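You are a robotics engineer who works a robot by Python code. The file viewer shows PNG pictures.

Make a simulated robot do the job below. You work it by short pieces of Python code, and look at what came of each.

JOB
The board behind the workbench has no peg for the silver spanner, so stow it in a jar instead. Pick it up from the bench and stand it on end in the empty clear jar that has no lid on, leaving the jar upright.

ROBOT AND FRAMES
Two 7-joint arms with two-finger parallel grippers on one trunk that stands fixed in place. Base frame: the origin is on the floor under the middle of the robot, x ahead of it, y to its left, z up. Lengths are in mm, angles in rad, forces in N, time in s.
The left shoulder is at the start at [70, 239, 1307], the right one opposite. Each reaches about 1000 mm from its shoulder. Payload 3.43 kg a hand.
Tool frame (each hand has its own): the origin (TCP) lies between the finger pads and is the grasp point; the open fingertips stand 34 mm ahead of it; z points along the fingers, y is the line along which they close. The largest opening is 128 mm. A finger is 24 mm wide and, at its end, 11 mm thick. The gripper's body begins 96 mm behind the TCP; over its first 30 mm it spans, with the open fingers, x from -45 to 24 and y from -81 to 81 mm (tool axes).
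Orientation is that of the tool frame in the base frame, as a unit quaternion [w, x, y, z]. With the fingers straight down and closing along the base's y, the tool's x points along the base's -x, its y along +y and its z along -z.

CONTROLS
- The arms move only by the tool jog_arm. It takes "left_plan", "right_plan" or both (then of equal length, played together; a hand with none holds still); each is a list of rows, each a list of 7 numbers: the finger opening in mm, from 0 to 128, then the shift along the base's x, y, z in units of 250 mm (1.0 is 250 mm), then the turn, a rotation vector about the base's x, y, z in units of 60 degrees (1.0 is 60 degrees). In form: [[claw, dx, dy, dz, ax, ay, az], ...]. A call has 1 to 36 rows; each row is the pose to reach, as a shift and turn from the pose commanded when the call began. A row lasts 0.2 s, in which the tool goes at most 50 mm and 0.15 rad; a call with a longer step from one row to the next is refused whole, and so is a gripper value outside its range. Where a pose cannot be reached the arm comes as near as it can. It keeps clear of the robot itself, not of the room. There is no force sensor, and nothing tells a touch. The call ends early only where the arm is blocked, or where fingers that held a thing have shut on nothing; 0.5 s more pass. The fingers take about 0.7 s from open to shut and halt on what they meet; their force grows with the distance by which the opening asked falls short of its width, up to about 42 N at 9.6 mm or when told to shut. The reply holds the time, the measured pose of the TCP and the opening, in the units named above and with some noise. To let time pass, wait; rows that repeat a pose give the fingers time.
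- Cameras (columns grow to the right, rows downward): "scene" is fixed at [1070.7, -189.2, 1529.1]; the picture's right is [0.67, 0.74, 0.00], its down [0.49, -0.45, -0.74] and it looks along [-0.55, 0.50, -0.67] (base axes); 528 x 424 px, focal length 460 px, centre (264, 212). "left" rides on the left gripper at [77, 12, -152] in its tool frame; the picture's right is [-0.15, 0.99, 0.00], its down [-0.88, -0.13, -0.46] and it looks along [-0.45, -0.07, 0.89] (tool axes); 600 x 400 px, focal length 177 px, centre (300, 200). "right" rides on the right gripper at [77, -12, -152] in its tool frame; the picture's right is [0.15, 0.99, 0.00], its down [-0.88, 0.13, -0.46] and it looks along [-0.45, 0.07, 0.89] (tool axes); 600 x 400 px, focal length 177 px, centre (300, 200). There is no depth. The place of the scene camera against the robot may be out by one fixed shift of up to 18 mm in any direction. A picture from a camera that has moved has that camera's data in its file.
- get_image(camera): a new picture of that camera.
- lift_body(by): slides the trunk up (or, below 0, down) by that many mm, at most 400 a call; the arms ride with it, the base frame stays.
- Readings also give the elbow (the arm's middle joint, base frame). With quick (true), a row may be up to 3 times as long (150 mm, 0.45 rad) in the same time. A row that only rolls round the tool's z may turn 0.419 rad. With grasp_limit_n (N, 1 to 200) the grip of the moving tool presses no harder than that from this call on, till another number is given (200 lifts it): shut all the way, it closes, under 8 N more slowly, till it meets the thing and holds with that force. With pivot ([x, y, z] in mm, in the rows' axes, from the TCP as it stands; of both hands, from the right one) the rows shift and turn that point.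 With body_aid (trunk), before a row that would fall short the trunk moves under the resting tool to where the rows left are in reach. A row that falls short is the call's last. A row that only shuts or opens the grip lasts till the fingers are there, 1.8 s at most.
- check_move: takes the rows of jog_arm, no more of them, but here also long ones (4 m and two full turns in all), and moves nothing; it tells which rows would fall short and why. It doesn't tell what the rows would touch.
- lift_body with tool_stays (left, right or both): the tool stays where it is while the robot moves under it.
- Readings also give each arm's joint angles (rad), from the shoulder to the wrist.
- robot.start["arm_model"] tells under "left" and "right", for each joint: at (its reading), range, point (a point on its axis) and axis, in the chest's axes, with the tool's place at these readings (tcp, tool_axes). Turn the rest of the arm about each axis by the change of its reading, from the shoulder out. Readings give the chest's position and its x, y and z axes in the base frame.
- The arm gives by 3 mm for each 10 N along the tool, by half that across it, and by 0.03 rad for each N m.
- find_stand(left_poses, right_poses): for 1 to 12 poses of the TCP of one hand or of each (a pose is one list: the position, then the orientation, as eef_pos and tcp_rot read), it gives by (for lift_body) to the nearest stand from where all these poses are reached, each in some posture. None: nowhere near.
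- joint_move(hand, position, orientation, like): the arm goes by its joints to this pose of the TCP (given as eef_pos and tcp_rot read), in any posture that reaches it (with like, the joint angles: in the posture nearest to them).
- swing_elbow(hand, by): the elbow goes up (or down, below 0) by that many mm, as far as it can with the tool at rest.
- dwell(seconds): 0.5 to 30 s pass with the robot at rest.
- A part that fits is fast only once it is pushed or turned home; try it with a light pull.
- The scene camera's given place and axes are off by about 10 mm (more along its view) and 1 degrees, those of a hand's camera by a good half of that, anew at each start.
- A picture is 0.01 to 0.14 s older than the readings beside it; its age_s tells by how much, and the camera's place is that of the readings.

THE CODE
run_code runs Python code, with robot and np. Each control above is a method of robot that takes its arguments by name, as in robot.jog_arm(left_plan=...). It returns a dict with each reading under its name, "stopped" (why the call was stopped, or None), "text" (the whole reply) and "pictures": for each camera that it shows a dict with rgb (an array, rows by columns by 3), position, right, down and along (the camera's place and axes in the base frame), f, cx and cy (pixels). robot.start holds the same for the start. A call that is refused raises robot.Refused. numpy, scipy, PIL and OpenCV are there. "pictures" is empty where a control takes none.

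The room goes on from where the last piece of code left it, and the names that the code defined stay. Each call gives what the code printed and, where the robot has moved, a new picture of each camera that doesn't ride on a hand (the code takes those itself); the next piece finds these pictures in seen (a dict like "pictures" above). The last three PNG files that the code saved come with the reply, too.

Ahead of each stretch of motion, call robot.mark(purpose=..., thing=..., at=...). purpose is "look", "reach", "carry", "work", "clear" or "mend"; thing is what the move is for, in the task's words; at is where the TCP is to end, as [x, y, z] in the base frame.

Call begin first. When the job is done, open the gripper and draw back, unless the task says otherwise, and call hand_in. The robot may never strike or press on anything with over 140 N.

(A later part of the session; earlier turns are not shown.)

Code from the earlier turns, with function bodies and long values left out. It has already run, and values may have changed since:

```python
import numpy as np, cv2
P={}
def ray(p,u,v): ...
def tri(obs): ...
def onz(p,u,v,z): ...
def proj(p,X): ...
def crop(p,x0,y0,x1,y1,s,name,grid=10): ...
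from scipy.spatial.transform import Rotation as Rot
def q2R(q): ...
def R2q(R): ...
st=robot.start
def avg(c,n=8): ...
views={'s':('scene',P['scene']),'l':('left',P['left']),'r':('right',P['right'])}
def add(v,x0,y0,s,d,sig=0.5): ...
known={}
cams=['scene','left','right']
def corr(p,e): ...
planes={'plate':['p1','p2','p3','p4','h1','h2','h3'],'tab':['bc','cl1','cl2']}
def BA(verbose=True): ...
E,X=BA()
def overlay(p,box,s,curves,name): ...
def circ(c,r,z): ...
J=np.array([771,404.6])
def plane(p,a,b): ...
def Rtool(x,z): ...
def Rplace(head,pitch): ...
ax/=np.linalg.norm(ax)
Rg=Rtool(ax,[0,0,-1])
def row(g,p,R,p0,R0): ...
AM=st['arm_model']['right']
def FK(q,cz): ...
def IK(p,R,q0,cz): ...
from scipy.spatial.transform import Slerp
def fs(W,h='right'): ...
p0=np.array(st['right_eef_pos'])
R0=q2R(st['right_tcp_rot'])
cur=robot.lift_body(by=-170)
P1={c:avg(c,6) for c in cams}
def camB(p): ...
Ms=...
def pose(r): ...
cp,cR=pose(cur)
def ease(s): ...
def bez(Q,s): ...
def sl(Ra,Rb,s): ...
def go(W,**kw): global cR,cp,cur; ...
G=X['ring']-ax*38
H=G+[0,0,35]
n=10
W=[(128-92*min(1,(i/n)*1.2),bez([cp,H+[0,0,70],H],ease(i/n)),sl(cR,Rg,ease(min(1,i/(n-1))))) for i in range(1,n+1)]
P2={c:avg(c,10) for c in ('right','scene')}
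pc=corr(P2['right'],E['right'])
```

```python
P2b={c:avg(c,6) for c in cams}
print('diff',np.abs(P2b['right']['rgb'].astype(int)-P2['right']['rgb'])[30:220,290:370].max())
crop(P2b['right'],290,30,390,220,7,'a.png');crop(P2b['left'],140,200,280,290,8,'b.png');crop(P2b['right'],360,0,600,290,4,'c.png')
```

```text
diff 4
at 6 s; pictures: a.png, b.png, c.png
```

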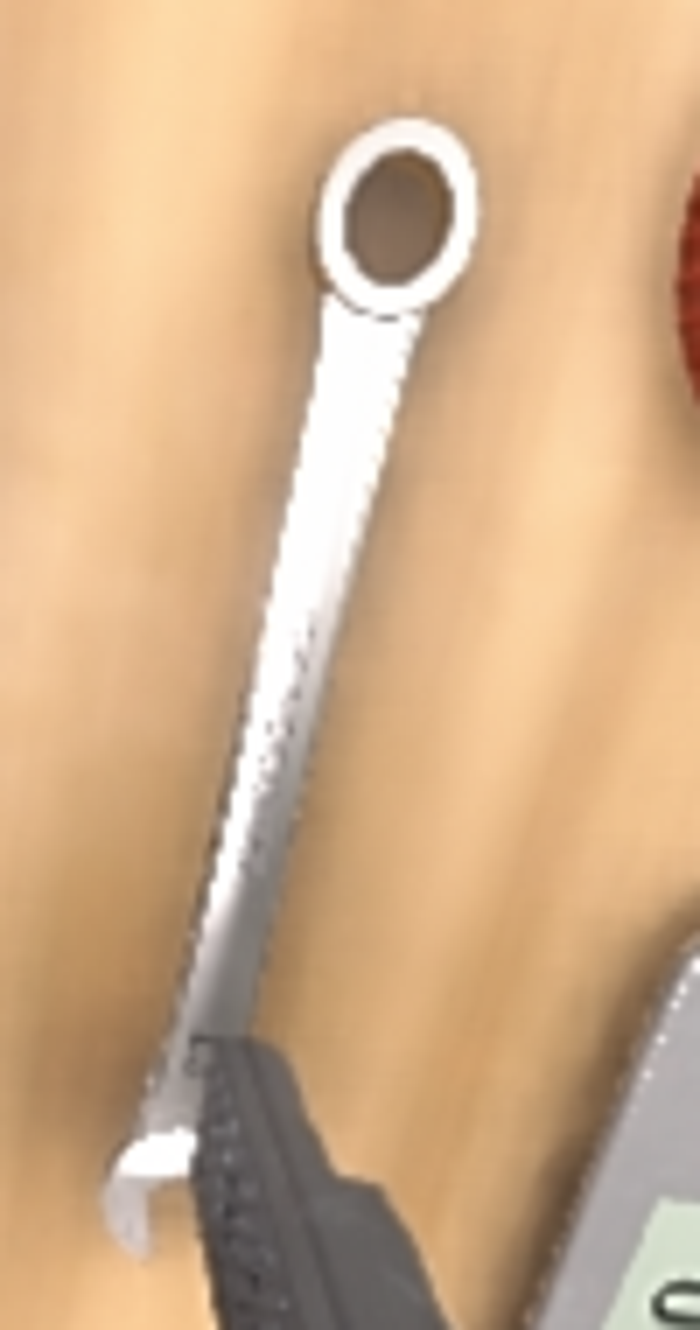

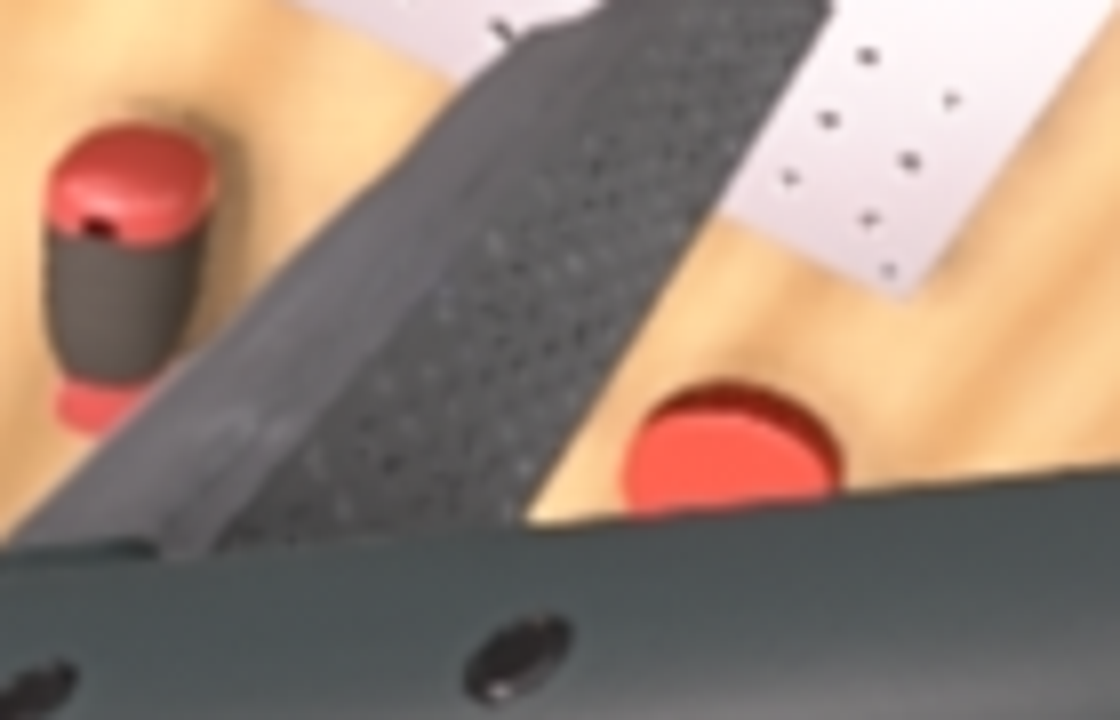

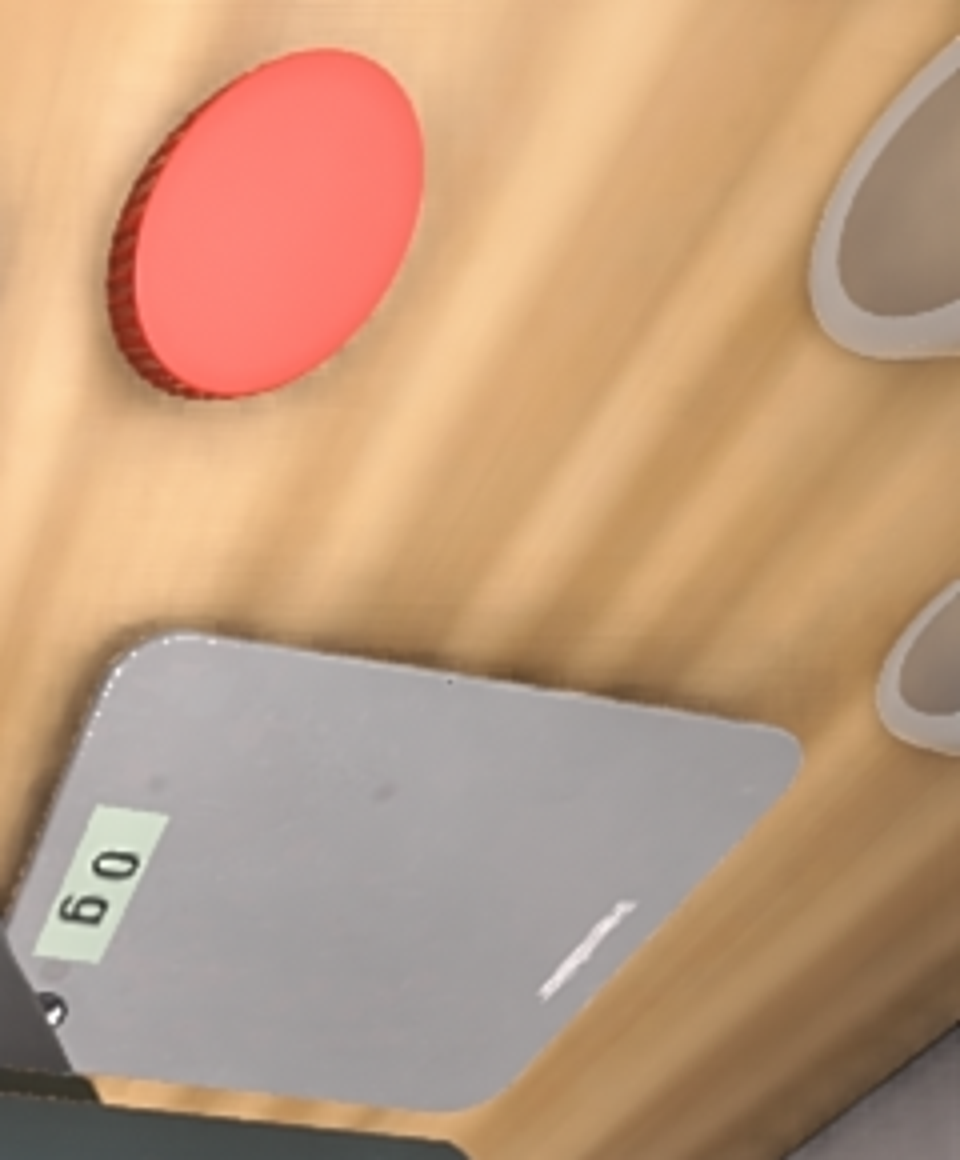

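```python
views['r2']=('right',P2['right'])
add('r2',360,0,4,dict(lid=(277,230),disp=(101,887),btn=(51,1009)),0.7)
add('r2',220,110,7,dict(R2pm=(462,443),R2pp=(692,477),t1n=(634,698)),0.6)
add('s',190,230,7,dict(R2mm=(281,519),R2mp=(443,527),t1n=(436,729)),0.7)
add('r2',290,30,7,dict(shaft=((220+246/7-290)*7,(110+124/7-30)*7)),1.0)
add('s',190,230,7,dict(shaft=(154,374)),1.0)
add('s',0,0,3,dict(R1pp=(428,637),R1mp=(449,657),R1mm=(230,774),L1pp=(919,328),L1mp=(942,338)),0.8)
Bm=np.array([[0.1466,-0.8806,-0.4507],[0.9892,0.1305,0.0668],[0,-0.4556,0.8902]]);Bm=Rot.from_matrix(Bm).as_matrix()
def toolpose(p):
    R=Rot.from_matrix(camB(p)@Bm.T).as_matrix();return p['position']-R@np.array([77.2,-11.6,-152]),R
print(toolpose(P['right'])[0],toolpose(P1['right'])[0],toolpose(P2['right'])[0],toolpose(P2b['right'])[0])
for nm,(t,R),g in (('R',toolpose(P['right']),64),('R1',toolpose(P1['right']),64),('R2',toolpose(P2['right']),17.7),('L1',(np.array([472.6,450.9,1023.4]),q2R([0,-0.001,1,0])),64)):
    for a,x in (('p',12),('m',-12)):
        for b,y in (('p',1),('m',-1)): known[nm+a+b]=(t,R,x,y,g)
E,X=BA()
sc=corr(P2['scene'],E['scene']);pc=corr(P2['right'],E['right'])
zt=np.mean([X[k][2] for k in planes['tab']]);print('table',zt)
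ring=onz(pc,290+398/7,30+217/7,zt+7);print('ring',ring)
for a,b in [((322,330),(415,345)),((262,620),(340,635)),((190,980),(258,995))]:
    A,B=[onz(pc,290+u/7,30+v/7,zt+4) for u,v in (a,b)];print(A,B,(A+B)/2,np.linalg.norm(A-B))
print('jaw',onz(sc,190+457/7,230+657/7,zt+5))
```

```text
[ 521.4   -7.6 1186.6] [ 520.7   -8.8 1018.1] [708.8 104.7 928. ] [708.8 104.7 928. ]
scene [-3.2 20.2  7.3] [ 0.3  1.  -0.2]
left [ 2.4 -0.3  4.8] [ 0.1  0.1 -0.3]
right [-2.  -2.2 10.3] [-0.6  0.   0. ]
dy 0.7807658701914498 cost 29.163345308838263
bc [281.8 326.8 857.6] [0.9 0.8 1.2]
blue [647.9 496.1 953.4] [0.9 1.1 1.1]
btn [860.6 120.7 876.4] [1.1 1.  1.3]
cl1 [ 722.2 -103.5  858.3] [1.  0.8 1.2]
cl2 [901.3  89.4 858.6] [1.2 1.3 1.4]
disp [822.2 158.6 875.3] [1.  0.8 1.3]
h1 [502.3 218.7 867.1] [0.6 0.7 0.9]
h2 [600.3 327.5 866.8] [0.8 0.7 1. ]
h3 [401.2 309.7 867.4] [0.7 0.7 0.9]
jaw [789.4  29.1 861.6] [1.1 1.1 2.1]
led [ -89.4 -200.9  255.7] [5.4 3.2 7.5]
lid [683.4 263.5 870.4] [0.6 0.9 1.4]
p1 [372.  309.7 867. ] [0.7 0.7 0.9]
p2 [495.7 448.1 867. ] [0.7 0.8 1. ]
p3 [628.  328.5 867.2] [0.8 0.8 1. ]
p4 [503.6 190.5 865.8] [0.6 0.7 1. ]
ring [685.7 131.9 864.5] [0.9 0.9 1.3]
sh [561.5 150.  889. ] [0.6 0.6 1. ]
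shaft [634.8  98.8 872. ] [1.  1.  2.7]
t1n [755.4  86.  862.6] [0.9 0.8 1.5]
tip [718.3  43.3 863. ] [0.9 0.8 1.3]
res ('r2', 'btn') [-1.2 -0. ]
res ('r2', 'R2pp') [ 2.1 -0.1]
table 858.1861848601446
ring [642.2 204.7 865.2]
[646.9 190.8 862.2] [656.1 200.4 862.2] [651.5 195.6 862.2] 13.224567197833489
[673.1 164.7 862.2] [681.9 173.2 862.2] [677.5 168.9 862.2] 12.27613596295049
[714.  124.2 862.2] [723.3 132.3 862.2] [718.6 128.3 862.2] 12.319674741266159
jaw [744.5 102.8 863.2]
at 6 s; pictures: none, as the robot has not moved
```

```python
ax=np.array([642.2-744.5,204.7-102.8,0]);ax/=np.linalg.norm(ax);Rg=Rtool(ax,[0,0,-1])
G=np.array([669.0,177.7,893.0])
cp=cp+np.array([-1.0,-0.6,0.5])
n=7
W=[(36,bez([cp,G+[0,0,35],G+[0,0,25],G],ease(i/n)),sl(cR,Rg,i/n)) for i in range(1,n+1)]
R1=Rplace(57,8);R2=Rplace(57,12);T=np.r_[J,862]+R2[:,0]*126-R2[:,2]*31
r=robot.check_move(right_plan=[row(g,p,R,cp,cR) for g,p,R in W+[(36,G+[0,0,60],Rg),(36,T+[0,0,110],R1),(36,T,R2)]]);print(r['text'])
if r['text'].startswith('every'):
    robot.mark(purpose='reach',thing='silver spanner',at=G.tolist())
    go(W)
    P3={c:avg(c,6) for c in ('right','scene')}
    crop(P3['right'],230,100,380,275,7,'a.png');crop(P3['scene'],210,230,310,350,8,'b.png')
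```

```text
every row is in reach
None
time: 7.8
right_eef_pos: [668.3, 178.1, 894.0]
right_tcp_rot: [0.002, 0.379, 0.925, 0.0]
right_finger_gap: 35.4
right_joint angles: [1.749, -0.274, -1.993, 0.855, -1.129, 1.34, -1.321]
right_elbow: [470.6, -94.5, 1198.5]
right joints allow a turn about the tool's z of: [3.84, -1.571]
trunk travel left (down, up): [-617.0, 323.0]
chest position: [3.7, 3.4, 1136.4]
chest axes: [[1.0, 0.0, -0.0038], [0.0, 1.0, -0.0025], [0.0038, 0.0025, 1.0]]
cmd [669.  177.7 893. ] err [-0.7  0.4  1. ] [-0.1 -0.2  0.3]
at 8 s; pictures: scene, a.png, b.png
```

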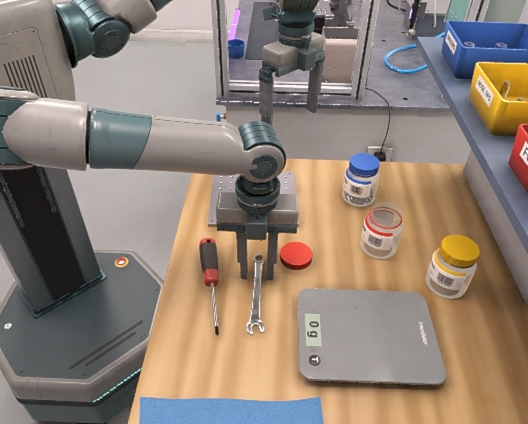

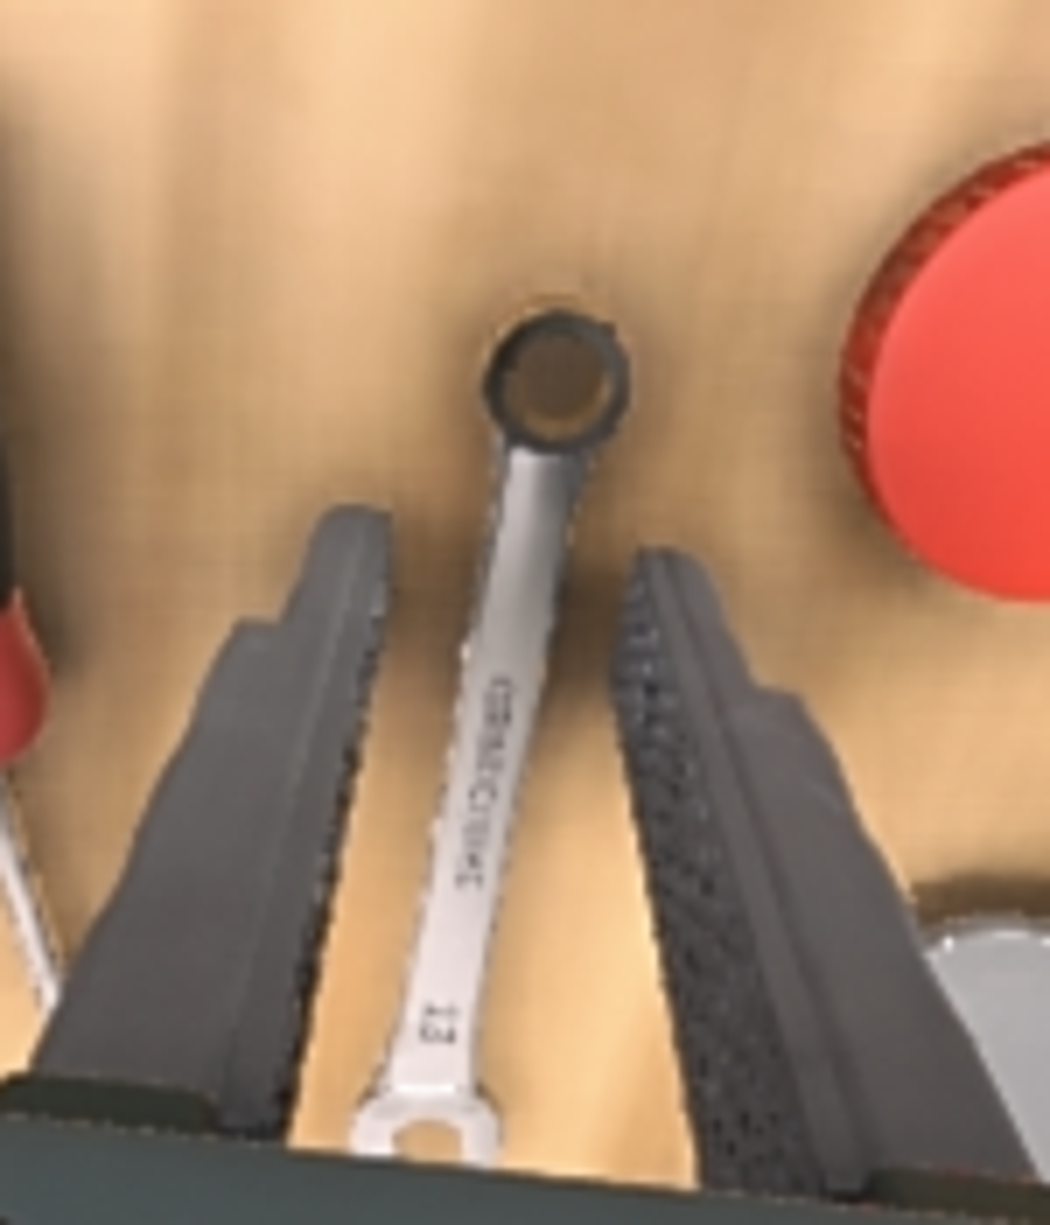

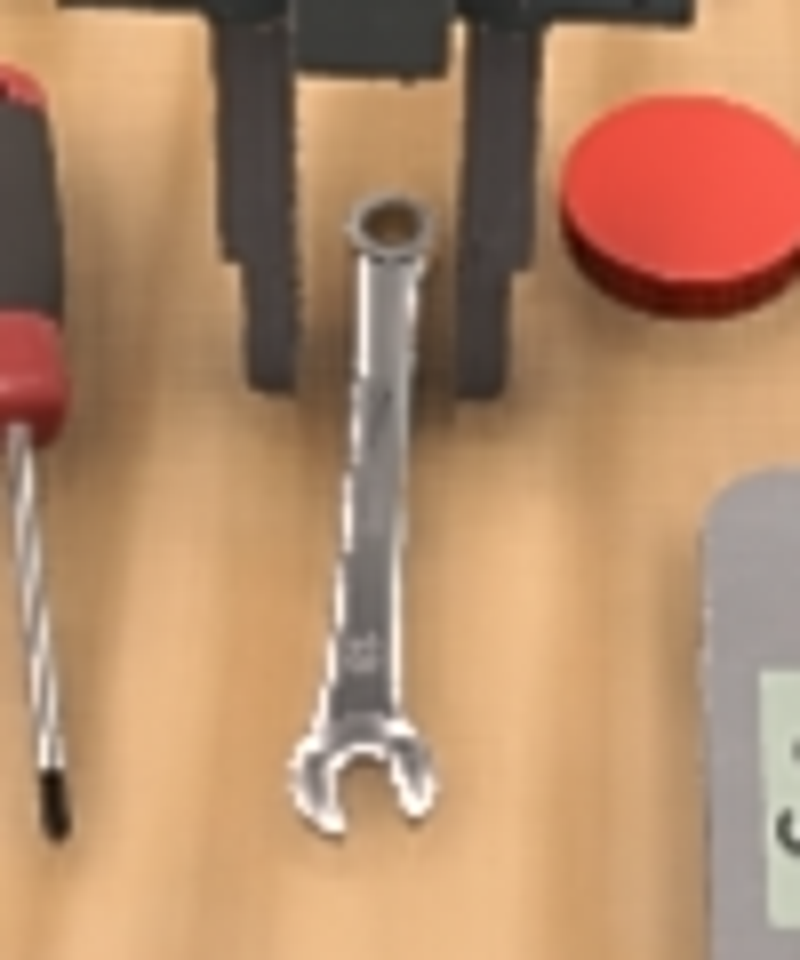

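```python
pc=corr(P3['right'],E['right'])
for k,a,b in [('ring',(557,380),(391,224)),('tip mp',(611,660),(457,398)),('jaw',(427,1120),(366,755))]:
    print(k,tri([(pc,230+a[0]/7,100+a[1]/7),(sc,210+b[0]/8,230+b[1]/8)]))
t,R=toolpose(P3['right']);print(t)
for y in (-18.5,18.5):
  for x in (-12,12):
    Xp=t+R@[x,y,34];print(x,y,Xp,(proj(pc,Xp)-[230,100])*7,(proj(sc,Xp)-[210,230])*8)
```

```text
ring (array([642.2, 205. , 866.4]), [0.3, 0.3])
tip mp (array([686. , 185.5, 857.5]), [0.4, 0.4])
jaw (array([745.5, 103.1, 862.4]), [0.1, 0.1])
[666.7 178.6 894.5]
-12 -18.5 [662.4 156.9 860.6] [375.6 656.4] [296.2 395.3]
12 -18.5 [645.3 173.8 860.5] [392.3 512.2] [302.  315.5]
-12 18.5 [688.4 183.3 860.6] [606.6 686.9] [459.  400.4]
12 18.5 [671.3 200.1 860.5] [636.8 546.4] [461.4 320.4]
at 8 s; pictures: none, as the robot has not moved
```

```python
G2=cp+[0.4,0.4,-1.0]
robot.mark(purpose='reach',thing='silver spanner',at=G2.tolist())
go([(24,G2,cR),(14,G2,cR),(0,G2,cR)])
P4={c:avg(c,4) for c in ('right','scene')}
crop(P4['right'],230,100,380,275,6,'a.png');crop(P4['scene'],210,230,310,350,7,'b.png')
```

```text
None
time: 9.0
right_eef_pos: [669.2, 178.5, 894.4]
right_tcp_rot: [0.001, 0.381, 0.924, -0.001]
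right_finger_gap: 12.0
right_joint angles: [1.744, -0.279, -1.991, 0.84, -1.127, 1.346, -1.328]
right_elbow: [473.0, -91.0, 1192.6]
right joints allow a turn about the tool's z of: [3.84, -1.571]
trunk travel left (down, up): [-617.0, 323.0]
chest position: [3.4, 3.0, 1135.6]
chest axes: [[1.0, 0.0, -0.0031], [0.0, 1.0, -0.0023], [0.0031, 0.0023, 1.0]]
cmd [669.4 178.1 892. ] err [-0.2  0.4  2.4] [-0.1 -0.1  0.1]
at 9 s; pictures: scene, a.png, b.png
```

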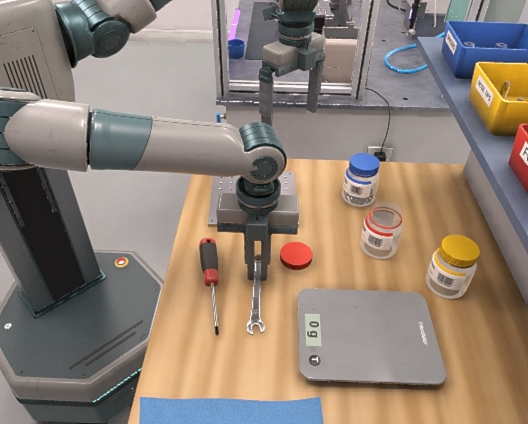

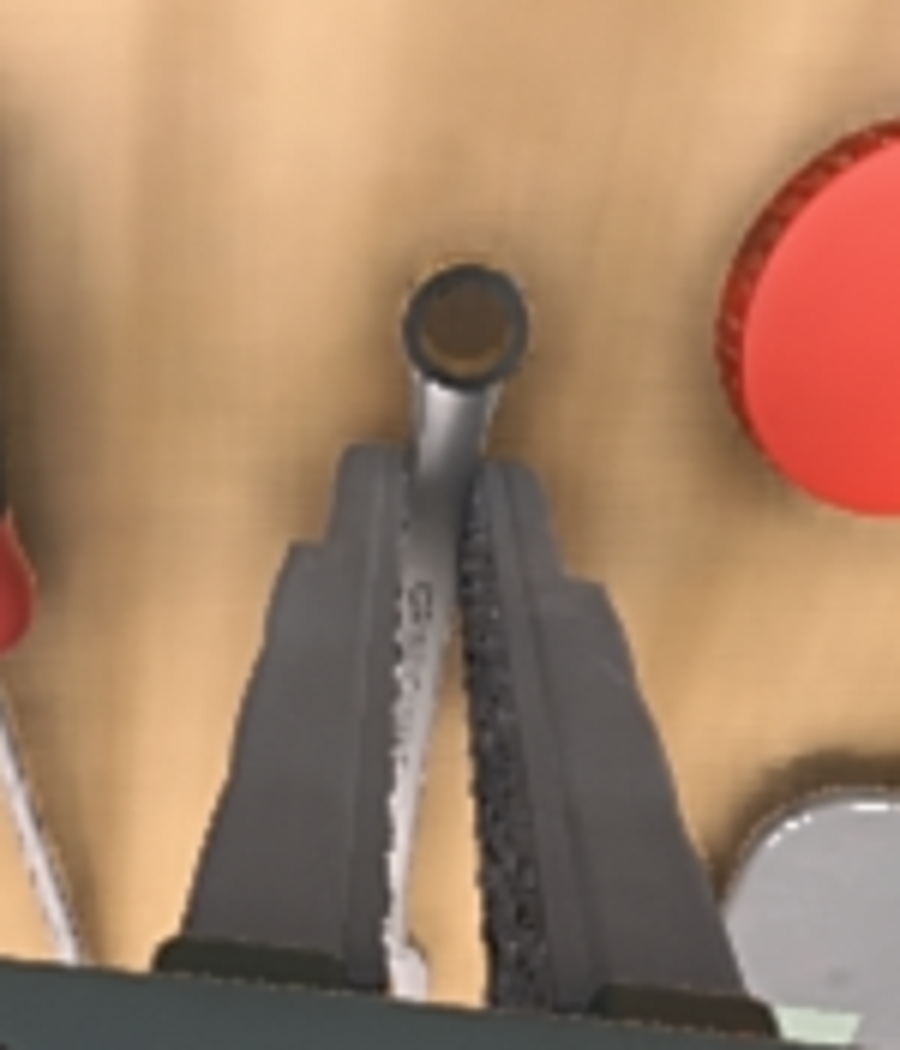

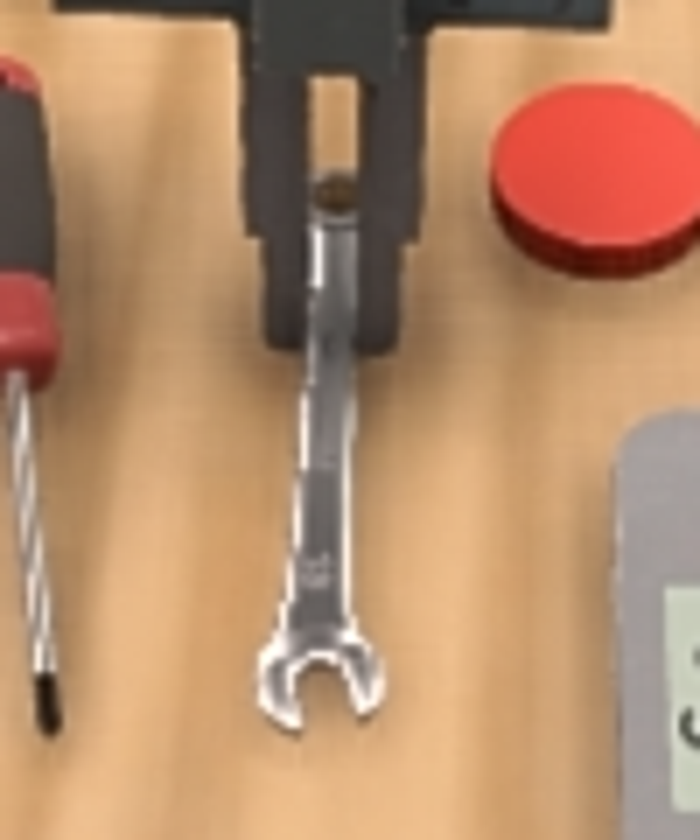

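```python
TIP=np.array([-127,0,30.5])
R1=Rplace(57,7);T1=np.r_[J+[0.7,0.5],970]-R1@TIP
robot.mark(purpose='carry',thing='silver spanner',at=T1.tolist())
go([(0,cp+[0,0,d],cR) for d in (6,20,40)])
P5={c:avg(c,4) for c in ('right','scene')}
crop(P5['right'],230,100,380,275,6,'a.png');crop(P5['scene'],210,210,310,330,7,'b.png')
t,R=pose(cur);print((proj(sc,t+R@[-126.5,-4.6,30.5])-[210,210])*7)
def carry(head):
    R1=Rplace(head,7);T1=np.r_[J+[0.7,0.5],970]-R1@TIP
    hd=R1[:,2]*[1,1,0]
    n=22
    s=np.cumsum(np.minimum(1,np.minimum(np.arange(1,n+1)/4,np.arange(n,0,-1)/5)));s/=s[-1]
    return [(0,bez([cp,cp+[0,0,110],T1-hd*110+[0,0,5],T1],u),sl(cR,R1,u)) for u in s]
for head in (52,57,62):
    W=carry(head);R2=Rplace(head,12);T2=np.r_[J,862]-R2@TIP
    print(head,robot.check_move(right_plan=[row(g,p,R,cp,cR) for g,p,R in W+[(0,T2,R2),(0,T2-R2[:,2]*80+[0,0,30],R2)]])['text'])
    q=np.array(cur['right_joint angles'])
    for g,p,R in W[1::2]+[(0,T2,R2)]:
        q,e=IK(p,R,q,1137);print('  ',p,p+R@TIP,np.round(q,2).tolist(),round(e,1))
```

```text
None
time: 10.2
right_eef_pos: [669.0, 179.3, 930.7]
right_tcp_rot: [0.001, 0.381, 0.924, -0.002]
right_finger_gap: 12.0
right_joint angles: [1.794, -0.274, -1.96, 0.838, -1.107, 1.396, -1.332]
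right_elbow: [467.8, -95.1, 1213.3]
right joints allow a turn about the tool's z of: [3.665, -1.571]
trunk travel left (down, up): [-617.0, 323.0]
chest position: [4.0, 3.4, 1136.3]
chest axes: [[1.0, 0.0, -0.004], [0.0, 1.0, -0.0027], [0.004, 0.0027, 1.0]]
cmd [669.4 178.1 932. ] err [-0.4  1.2 -1.3] [-0.3 -0.   0.1]
[297.  770.9]
52 every row is in reach
   [669.5 178.7 945.1] [755.1  87.1 908.6] [1.8, -0.24, -1.94, 0.86, -1.09, 1.36, -1.29] 0.0
   [670.9 184.8 974. ] [745.7  90.7 922.9] [1.83, -0.16, -1.88, 0.96, -1.05, 1.26, -1.17] 0.0
   [ 674.2  198.6 1003.6] [736.6 105.8 936. ] [1.84, -0.09, -1.83, 1.04, -1.03, 1.13, -1.04] 0.0
   [ 679.7  218.5 1029.6] [729.8 131.3 946.2] [1.84, -0.04, -1.8, 1.11, -1.02, 0.98, -0.9] 0.0
   [ 687.3  243.3 1051.7] [726.  165.8 954. ] [1.84, -0.02, -1.79, 1.16, -1.03, 0.8, -0.75] 0.0
   [ 697.3  271.5 1069.9] [725.9 207.3 959.8] [1.85, -0.02, -1.81, 1.19, -1.06, 0.6, -0.58] 0.0
   [ 709.7  302.  1084. ] [730.  254.1 964.1] [1.87, -0.06, -1.89, 1.2, -1.09, 0.36, -0.36] 0.0
   [ 724.6  333.3 1093.7] [738.7 304.1 967.2] [1.97, -0.17, -2.12, 1.17, -0.96, 0.04, -0.17] 0.1
   [ 742.2  364.2 1099. ] [752.5 355.2 969.2] [2.01, -0.31, -2.32, 1.11, -0.66, -0.22, -0.14] 0.1
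   [ 756.2  384.9 1100. ] [765.4 390.4 969.9] [1.93, -0.35, -2.27, 1.02, -0.35, -0.3, -0.42] 0.1
   [ 762.6  393.4 1099.8] [771.7 405.1 970. ] [1.86, -0.35, -2.18, 0.98, -0.23, -0.32, -0.62] 0.1
   [768.9 401.9 992.6] [771.  404.6 862. ] [1.58, -0.35, -1.97, 0.83, -0.02, -0.24, -1.21] 0.4
57 every row is in reach
   [669.6 178.7 945.1] [755.3  87.2 908.4] [1.8, -0.24, -1.93, 0.85, -1.09, 1.37, -1.3] 0.0
   [671.3 184.5 974. ] [746.6  91.  922.5] [1.82, -0.16, -1.88, 0.94, -1.05, 1.27, -1.19] 0.0
   [ 675.4  197.7 1003.6] [738.7 106.  935.4] [1.83, -0.1, -1.82, 1.01, -1.01, 1.16, -1.08] 0.0
   [ 681.8  217.  1029.6] [733.1 131.1 945.6] [1.83, -0.05, -1.78, 1.06, -1.0, 1.02, -0.96] 0.0
   [ 690.4  241.  1051.7] [730.4 164.9 953.4] [1.82, -0.03, -1.76, 1.1, -0.99, 0.86, -0.84] 0.0
   [ 701.2  268.7 1069.9] [731.  205.9 959.3] [1.81, -0.03, -1.75, 1.13, -1.0, 0.68, -0.7] 0.0
   [ 713.9  298.9 1084. ] [735.1 252.3 963.8] [1.8, -0.05, -1.78, 1.13, -1.03, 0.47, -0.55] 0.0
   [ 728.6  330.4 1093.7] [743.2 302.3 967. ] [1.82, -0.11, -1.89, 1.11, -1.02, 0.22, -0.37] 0.0
   [ 745.2  362.1 1099. ] [755.3 353.9 969.1] [1.87, -0.21, -2.07, 1.05, -0.85, -0.05, -0.26] 0.1
   [ 757.9  383.7 1100. ] [766.3 389.9 969.9] [1.86, -0.3, -2.16, 0.98, -0.7, -0.2, -0.25] 0.0
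   [ 763.6  392.7 1099.8] [771.7 405.1 970. ] [1.85, -0.34, -2.19, 0.93, -0.64, -0.25, -0.24] 0.0
   [769.1 401.7 992.6] [771.  404.6 862. ] [1.59, -0.35, -2.02, 0.78, -0.51, -0.12, -0.69] 0.4
62 every row is in reach
   [669.6 178.7 945.1] [755.5  87.4 908.3] [1.79, -0.25, -1.93, 0.85, -1.09, 1.37, -1.31] 0.0
   [671.7 184.2 974. ] [747.6  91.4 922.1] [1.82, -0.17, -1.87, 0.92, -1.04, 1.29, -1.21] 0.0
   [ 676.7  197.  1003.6] [740.8 106.3 934.9] [1.82, -0.1, -1.82, 0.98, -1.0, 1.18, -1.11] 0.0
   [ 684.1  215.6 1029.6] [736.5 131.  945. ] [1.82, -0.06, -1.77, 1.02, -0.97, 1.06, -1.02] 0.0
   [ 693.7  239.1 1051.7] [734.9 164.3 952.8] [1.8, -0.04, -1.73, 1.04, -0.96, 0.92, -0.92] 0.0
   [ 705.3  266.3 1069.9] [736.2 204.8 958.9] [1.78, -0.04, -1.71, 1.06, -0.95, 0.76, -0.82] 0.0
   [ 718.4  296.3 1084. ] [740.5 250.9 963.5] [1.75, -0.05, -1.7, 1.06, -0.96, 0.57, -0.71] 0.0
   [ 732.9  327.9 1093.7] [747.8 300.8 966.8] [1.73, -0.1, -1.73, 1.04, -0.96, 0.37, -0.6] 0.0
   [ 748.4  360.2 1099. ] [758.3 352.8 969. ] [1.71, -0.16, -1.78, 0.98, -0.94, 0.16, -0.49] 0.0
   [ 759.8  382.6 1100. ] [767.4 389.5 969.8] [1.69, -0.23, -1.83, 0.91, -0.89, 0.02, -0.44] 0.0
   [ 764.8  392.  1099.8] [771.7 405.1 970. ] [1.67, -0.26, -1.84, 0.87, -0.87, -0.04, -0.43] 0.0
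   [769.4 401.6 992.6] [771.  404.6 862. ] [1.46, -0.32, -1.71, 0.71, -0.96, 0.08, -0.61] 0.1
at 10 s; pictures: scene, a.png, b.png
```

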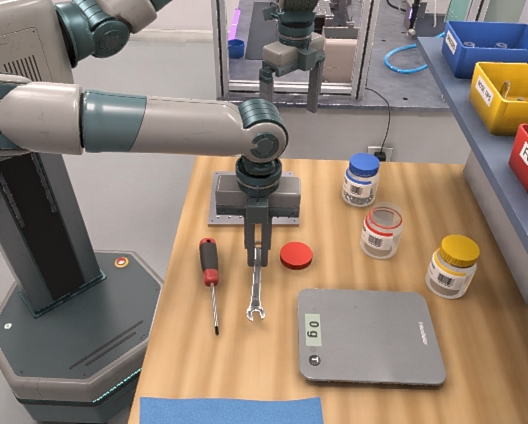

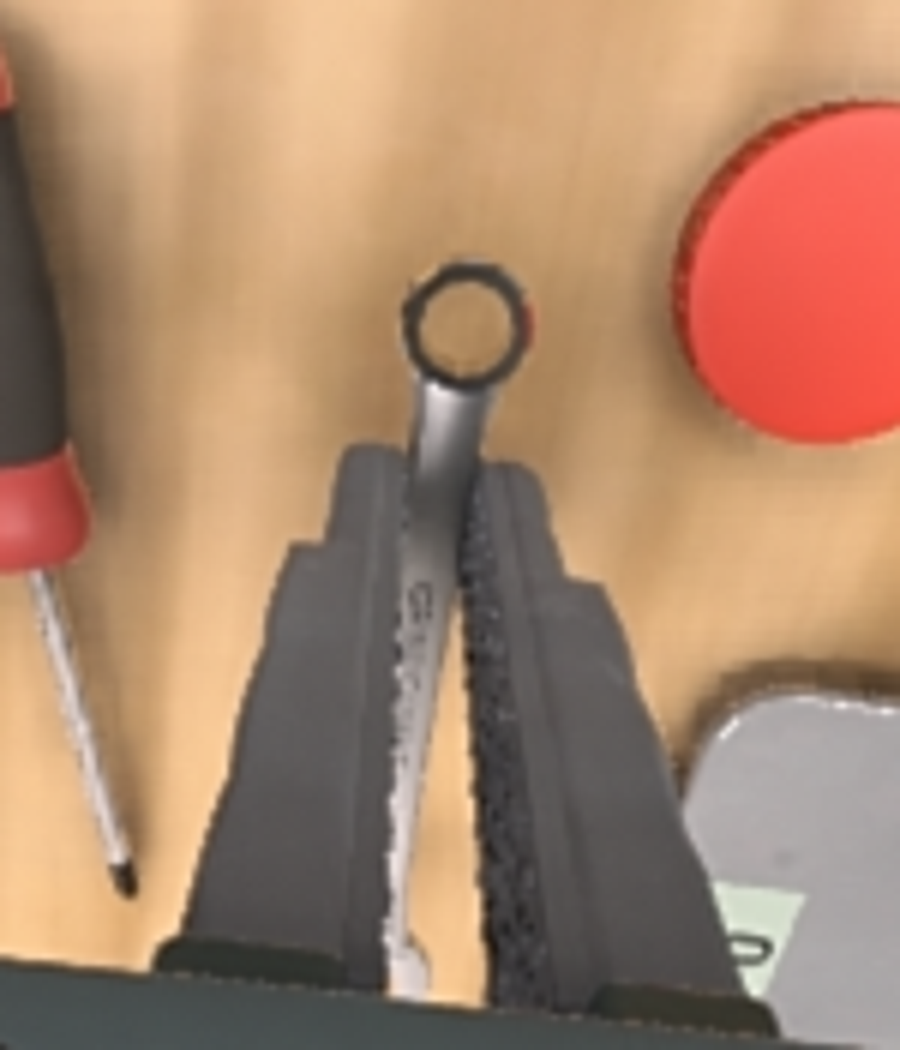

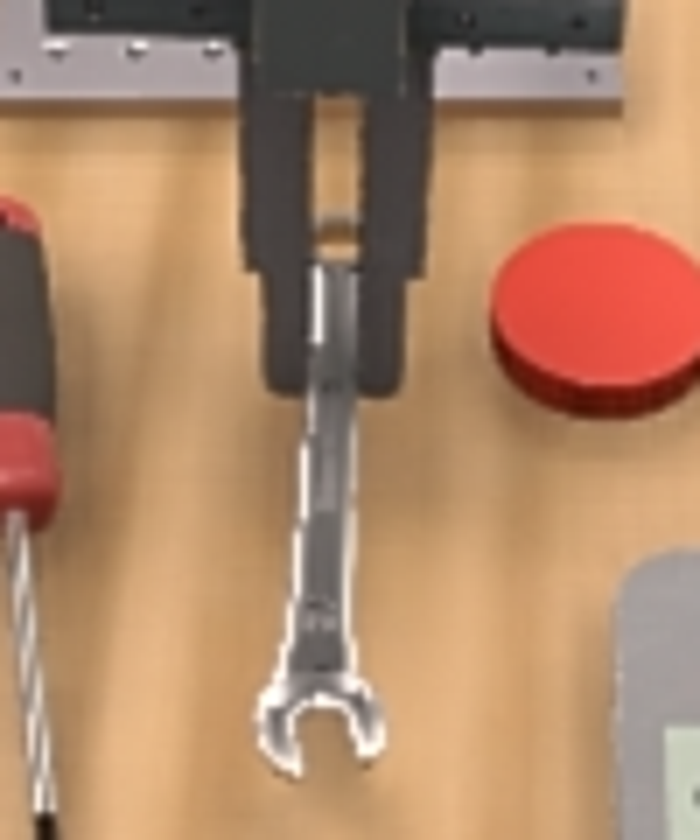

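```python
HEAD=57
W=carry(HEAD);W=[(g,p+[0,0,4*min(1,(i+1)/12)],R) for i,(g,p,R) in enumerate(W)]
robot.mark(purpose='carry',thing='silver spanner',at=W[-1][1].tolist())
go(W)
P6={c:avg(c,8) for c in ('right','scene')}
crop(P6['right'],0,0,600,400,2,'a.png');crop(P6['scene'],320,70,460,280,6,'b.png')
t,R=pose(cur)
for v in ([-126.5,-4.6,30.5],[38,0,29],TIP): print(t+R@v,(proj(sc,t+R@v)-[320,70])*6)
lc=corr(P['left'],E['left'])
print('red ring',tri([(sc,350+425/12,190+334/12),(lc,270+394/14,215+490/14)]))
```

```text
None
time: 15.3
right_eef_pos: [764.6, 393.8, 1104.1]
right_tcp_rot: [-0.314, 0.662, 0.357, 0.58]
right_finger_gap: 12.0
right_joint angles: [1.906, -0.353, -2.258, 0.965, -0.628, -0.279, -0.155]
right_elbow: [448.0, -67.1, 1247.8]
right joints allow a turn about the tool's z of: [5.061, -0.349]
trunk travel left (down, up): [-617.0, 323.0]
chest position: [3.8, 3.5, 1136.2]
chest axes: [[1.0, 0.0, -0.0038], [0.0, 1.0, -0.0029], [0.0038, 0.0029, 1.0]]
cmd [ 763.6  392.7 1103.8] err [1.  1.1 0.3] [-0.4  0.4 -0.2]
[768.1 407.9 974.7] [414.9 777.7]
[ 783.1  422.  1138. ] [615.6 305.6]
[771.9 405.3 974.2] [420.  788.8]
red ring (array([771.1, 405.1, 933.7]), [0.2, 0.2])
at 15 s; pictures: scene, a.png, b.png
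```

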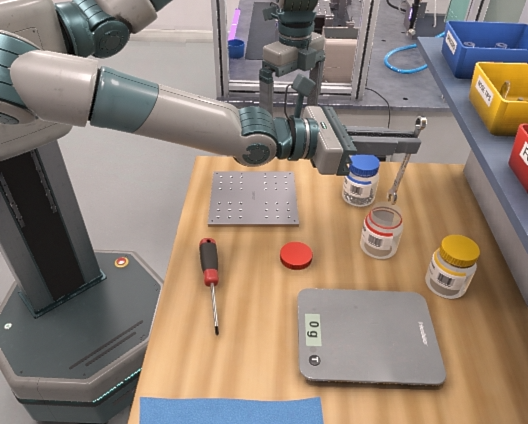

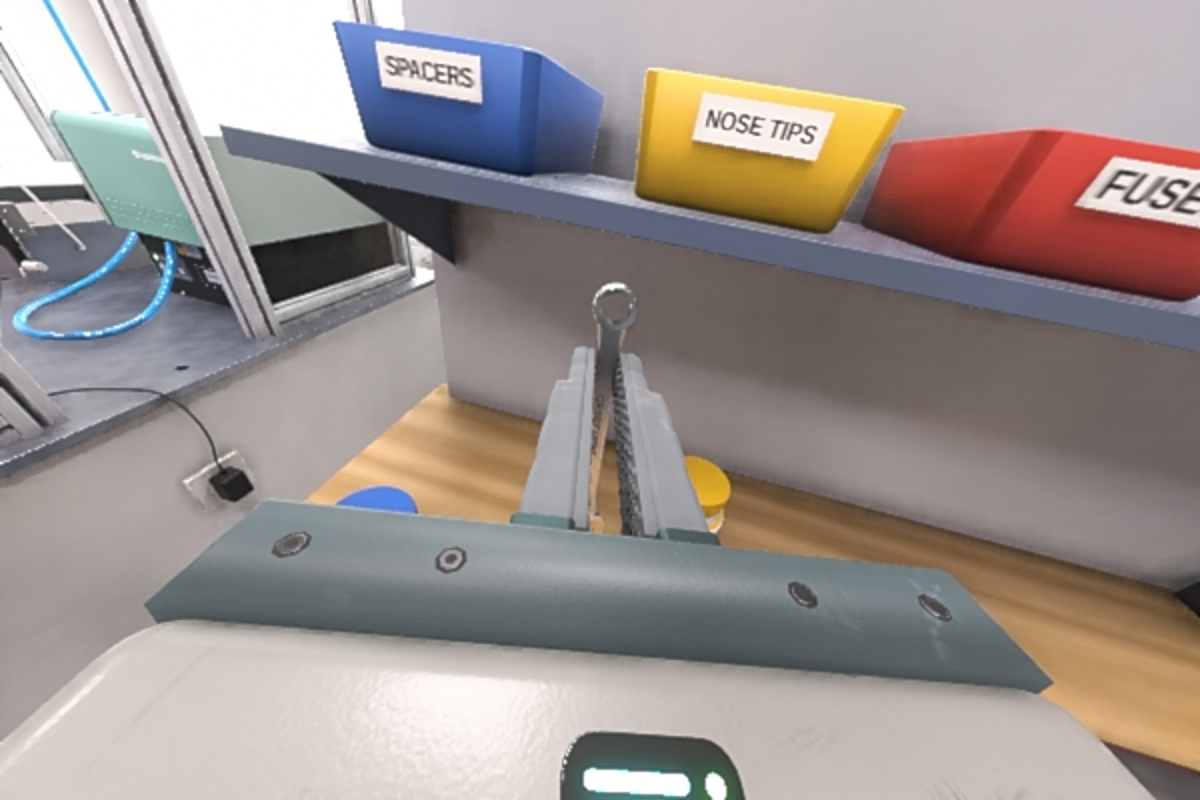

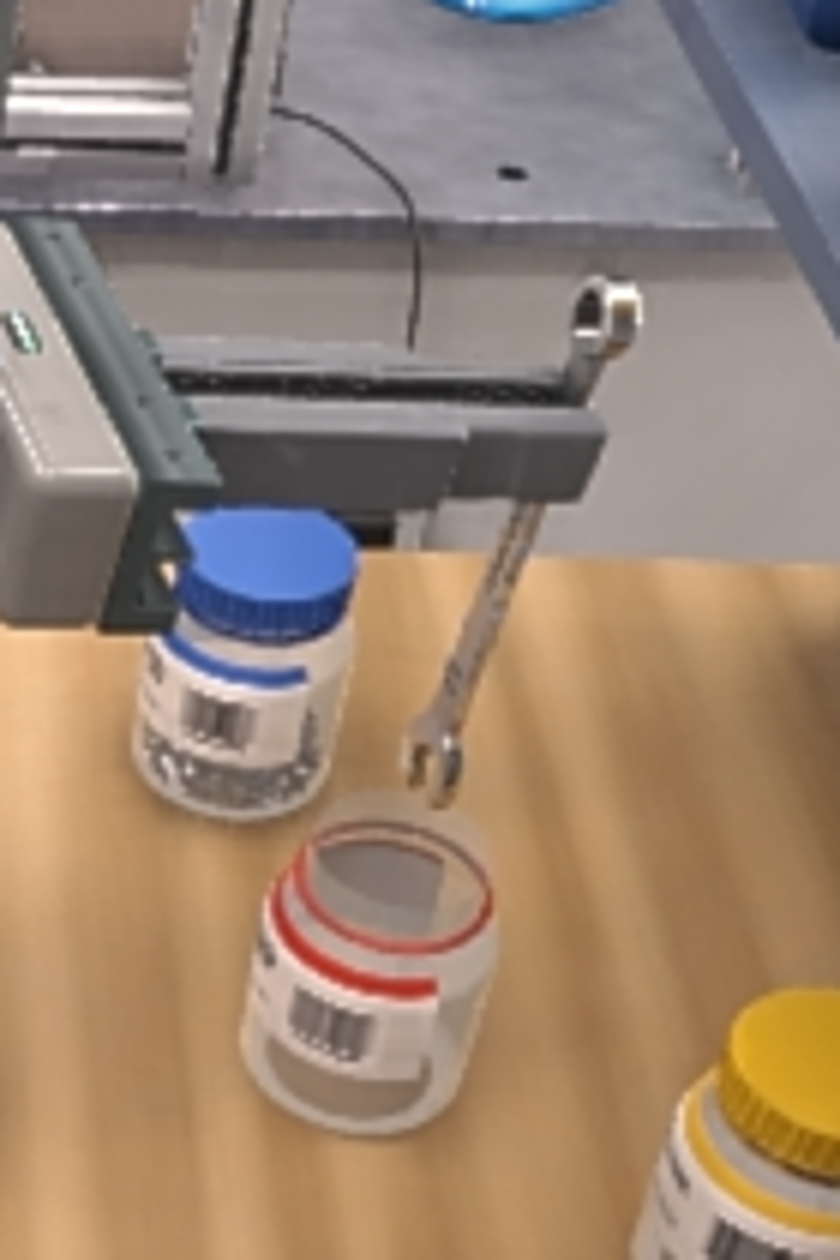

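```python
J=np.array([771.1,405.1])
overlay(corr(P2['right'],E['right']),(520,0,600,110),8,[circ(J,35,861),circ(J,30,862)],'a.png')
overlay(sc if False else corr(P6['scene'],E['scene']),(350,180,420,270),12,[circ(J,29,933.7),circ(J,28.5,948),circ(J,25,948),circ(J,35,861),[np.r_[J,z] for z in range(862,985,10)]],'b.png')
pc=corr(P6['right'],E['right']);t,R=pose(cur)
Xr=tri([(pc,307.4,153.1),(sc,320+607/6,70+316/6)]);print(Xr,R.T@(Xr[0]-t))
```

```text
(array([ 781.6,  422.1, 1135.3]), [1.1, 1.1]) [35.3 -1.3 28.7]
at 15 s; pictures: a.png, b.png
```

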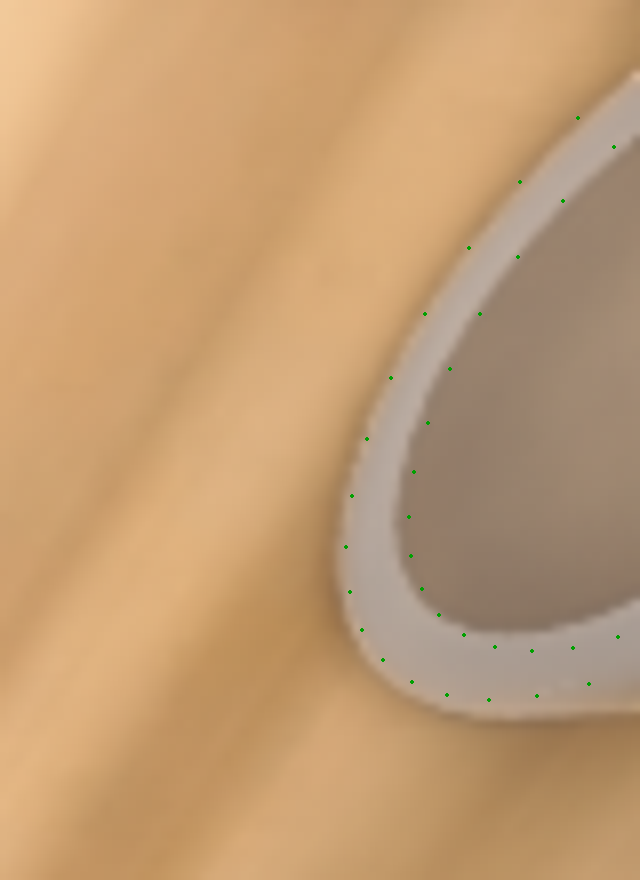

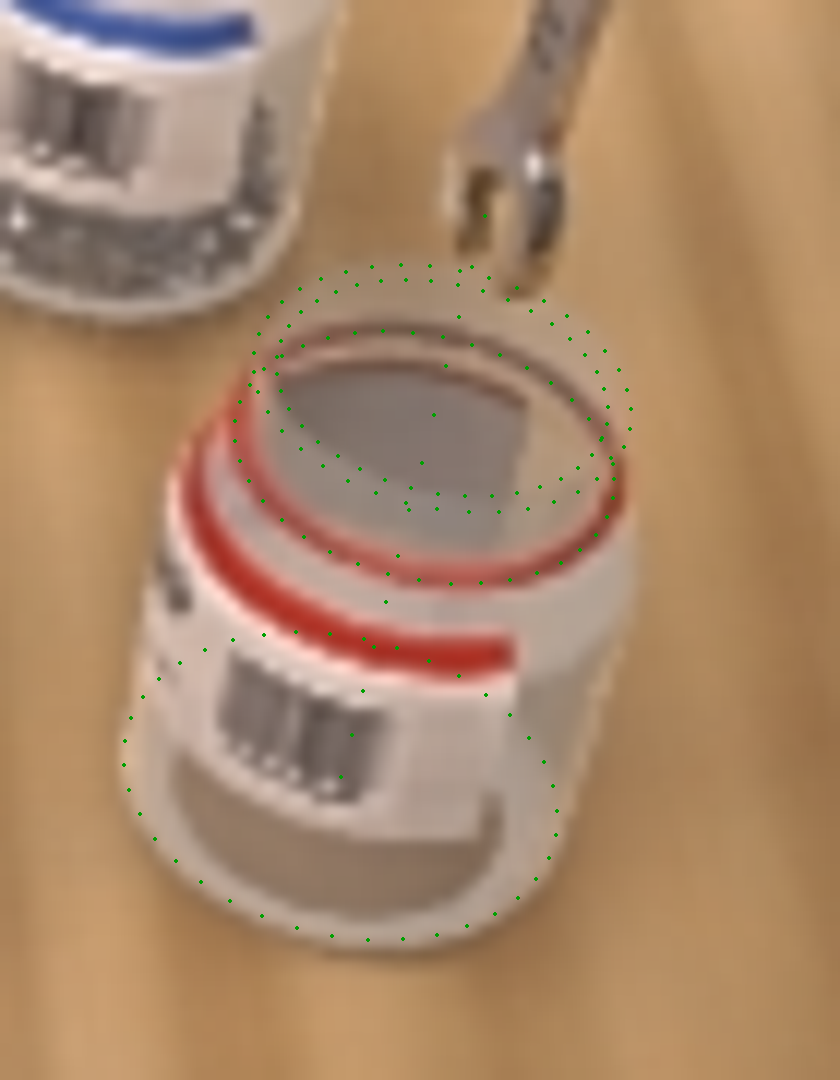

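```python
TIP=np.array([-128,0.5,33.0])
tip0=cp+cR@TIP;R2=Rplace(HEAD,13);tip1=np.r_[J-[0.5,0.5],871]
n=10;Rs=cR
W=[]
for i in range(1,n+1):
    u=ease(i/n);R=sl(Rs,R2,u);tp=tip0+(tip1-tip0)*np.array([min(1,u*4),min(1,u*4),u]);W.append((0,tp-R@TIP,R))
r=robot.check_move(right_plan=[row(g,p,R,cp,cR) for g,p,R in W+[(0,W[-1][1]-[0,0,12],R2)]]);print(r['text'])
if r['text'].startswith('every'):
    robot.mark(purpose='carry',thing='silver spanner',at=(W[-1][1]-[0,0,8]).tolist())
    go(W)
    P7={c:avg(c,8) for c in ('right','scene')}
    crop(P7['right'],230,130,380,280,7,'a.png');crop(P7['scene'],340,150,440,270,9,'b.png')
    t,R=pose(cur)
    for v in ([-127.5,-4.6,33],[-124.5,11,33],[37,0,29]): print(t+R@v,(proj(sc,t+R@v)-[340,150])*9)
```

```text
every row is in reach
None
time: 18.4
right_eef_pos: [767.0, 403.1, 1003.8]
right_tcp_rot: [-0.297, 0.689, 0.373, 0.546]
right_finger_gap: 12.0
right_joint angles: [1.696, -0.375, -2.173, 0.831, -0.581, -0.161, -0.415]
right_elbow: [458.0, -56.9, 1168.2]
right joints allow a turn about the tool's z of: [4.712, -2.967]
trunk travel left (down, up): [-617.0, 323.0]
chest position: [3.8, 3.6, 1135.9]
chest axes: [[1.0, 0.0, -0.0039], [0.0, 1.0, -0.0029], [0.0039, 0.0029, 1.0]]
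cmd [ 768.4  402.1 1003.1] err [-1.4  1.   0.7] [-0.1  0.2 -0.1]
[764.6 408.4 872.1] [338.8 797.6]
[778.1 400.4 875. ] [369.9 838.5]
[ 787.   433.8 1033.2] [662.7 203.2]
at 18 s; pictures: scene, a.png, b.png
```

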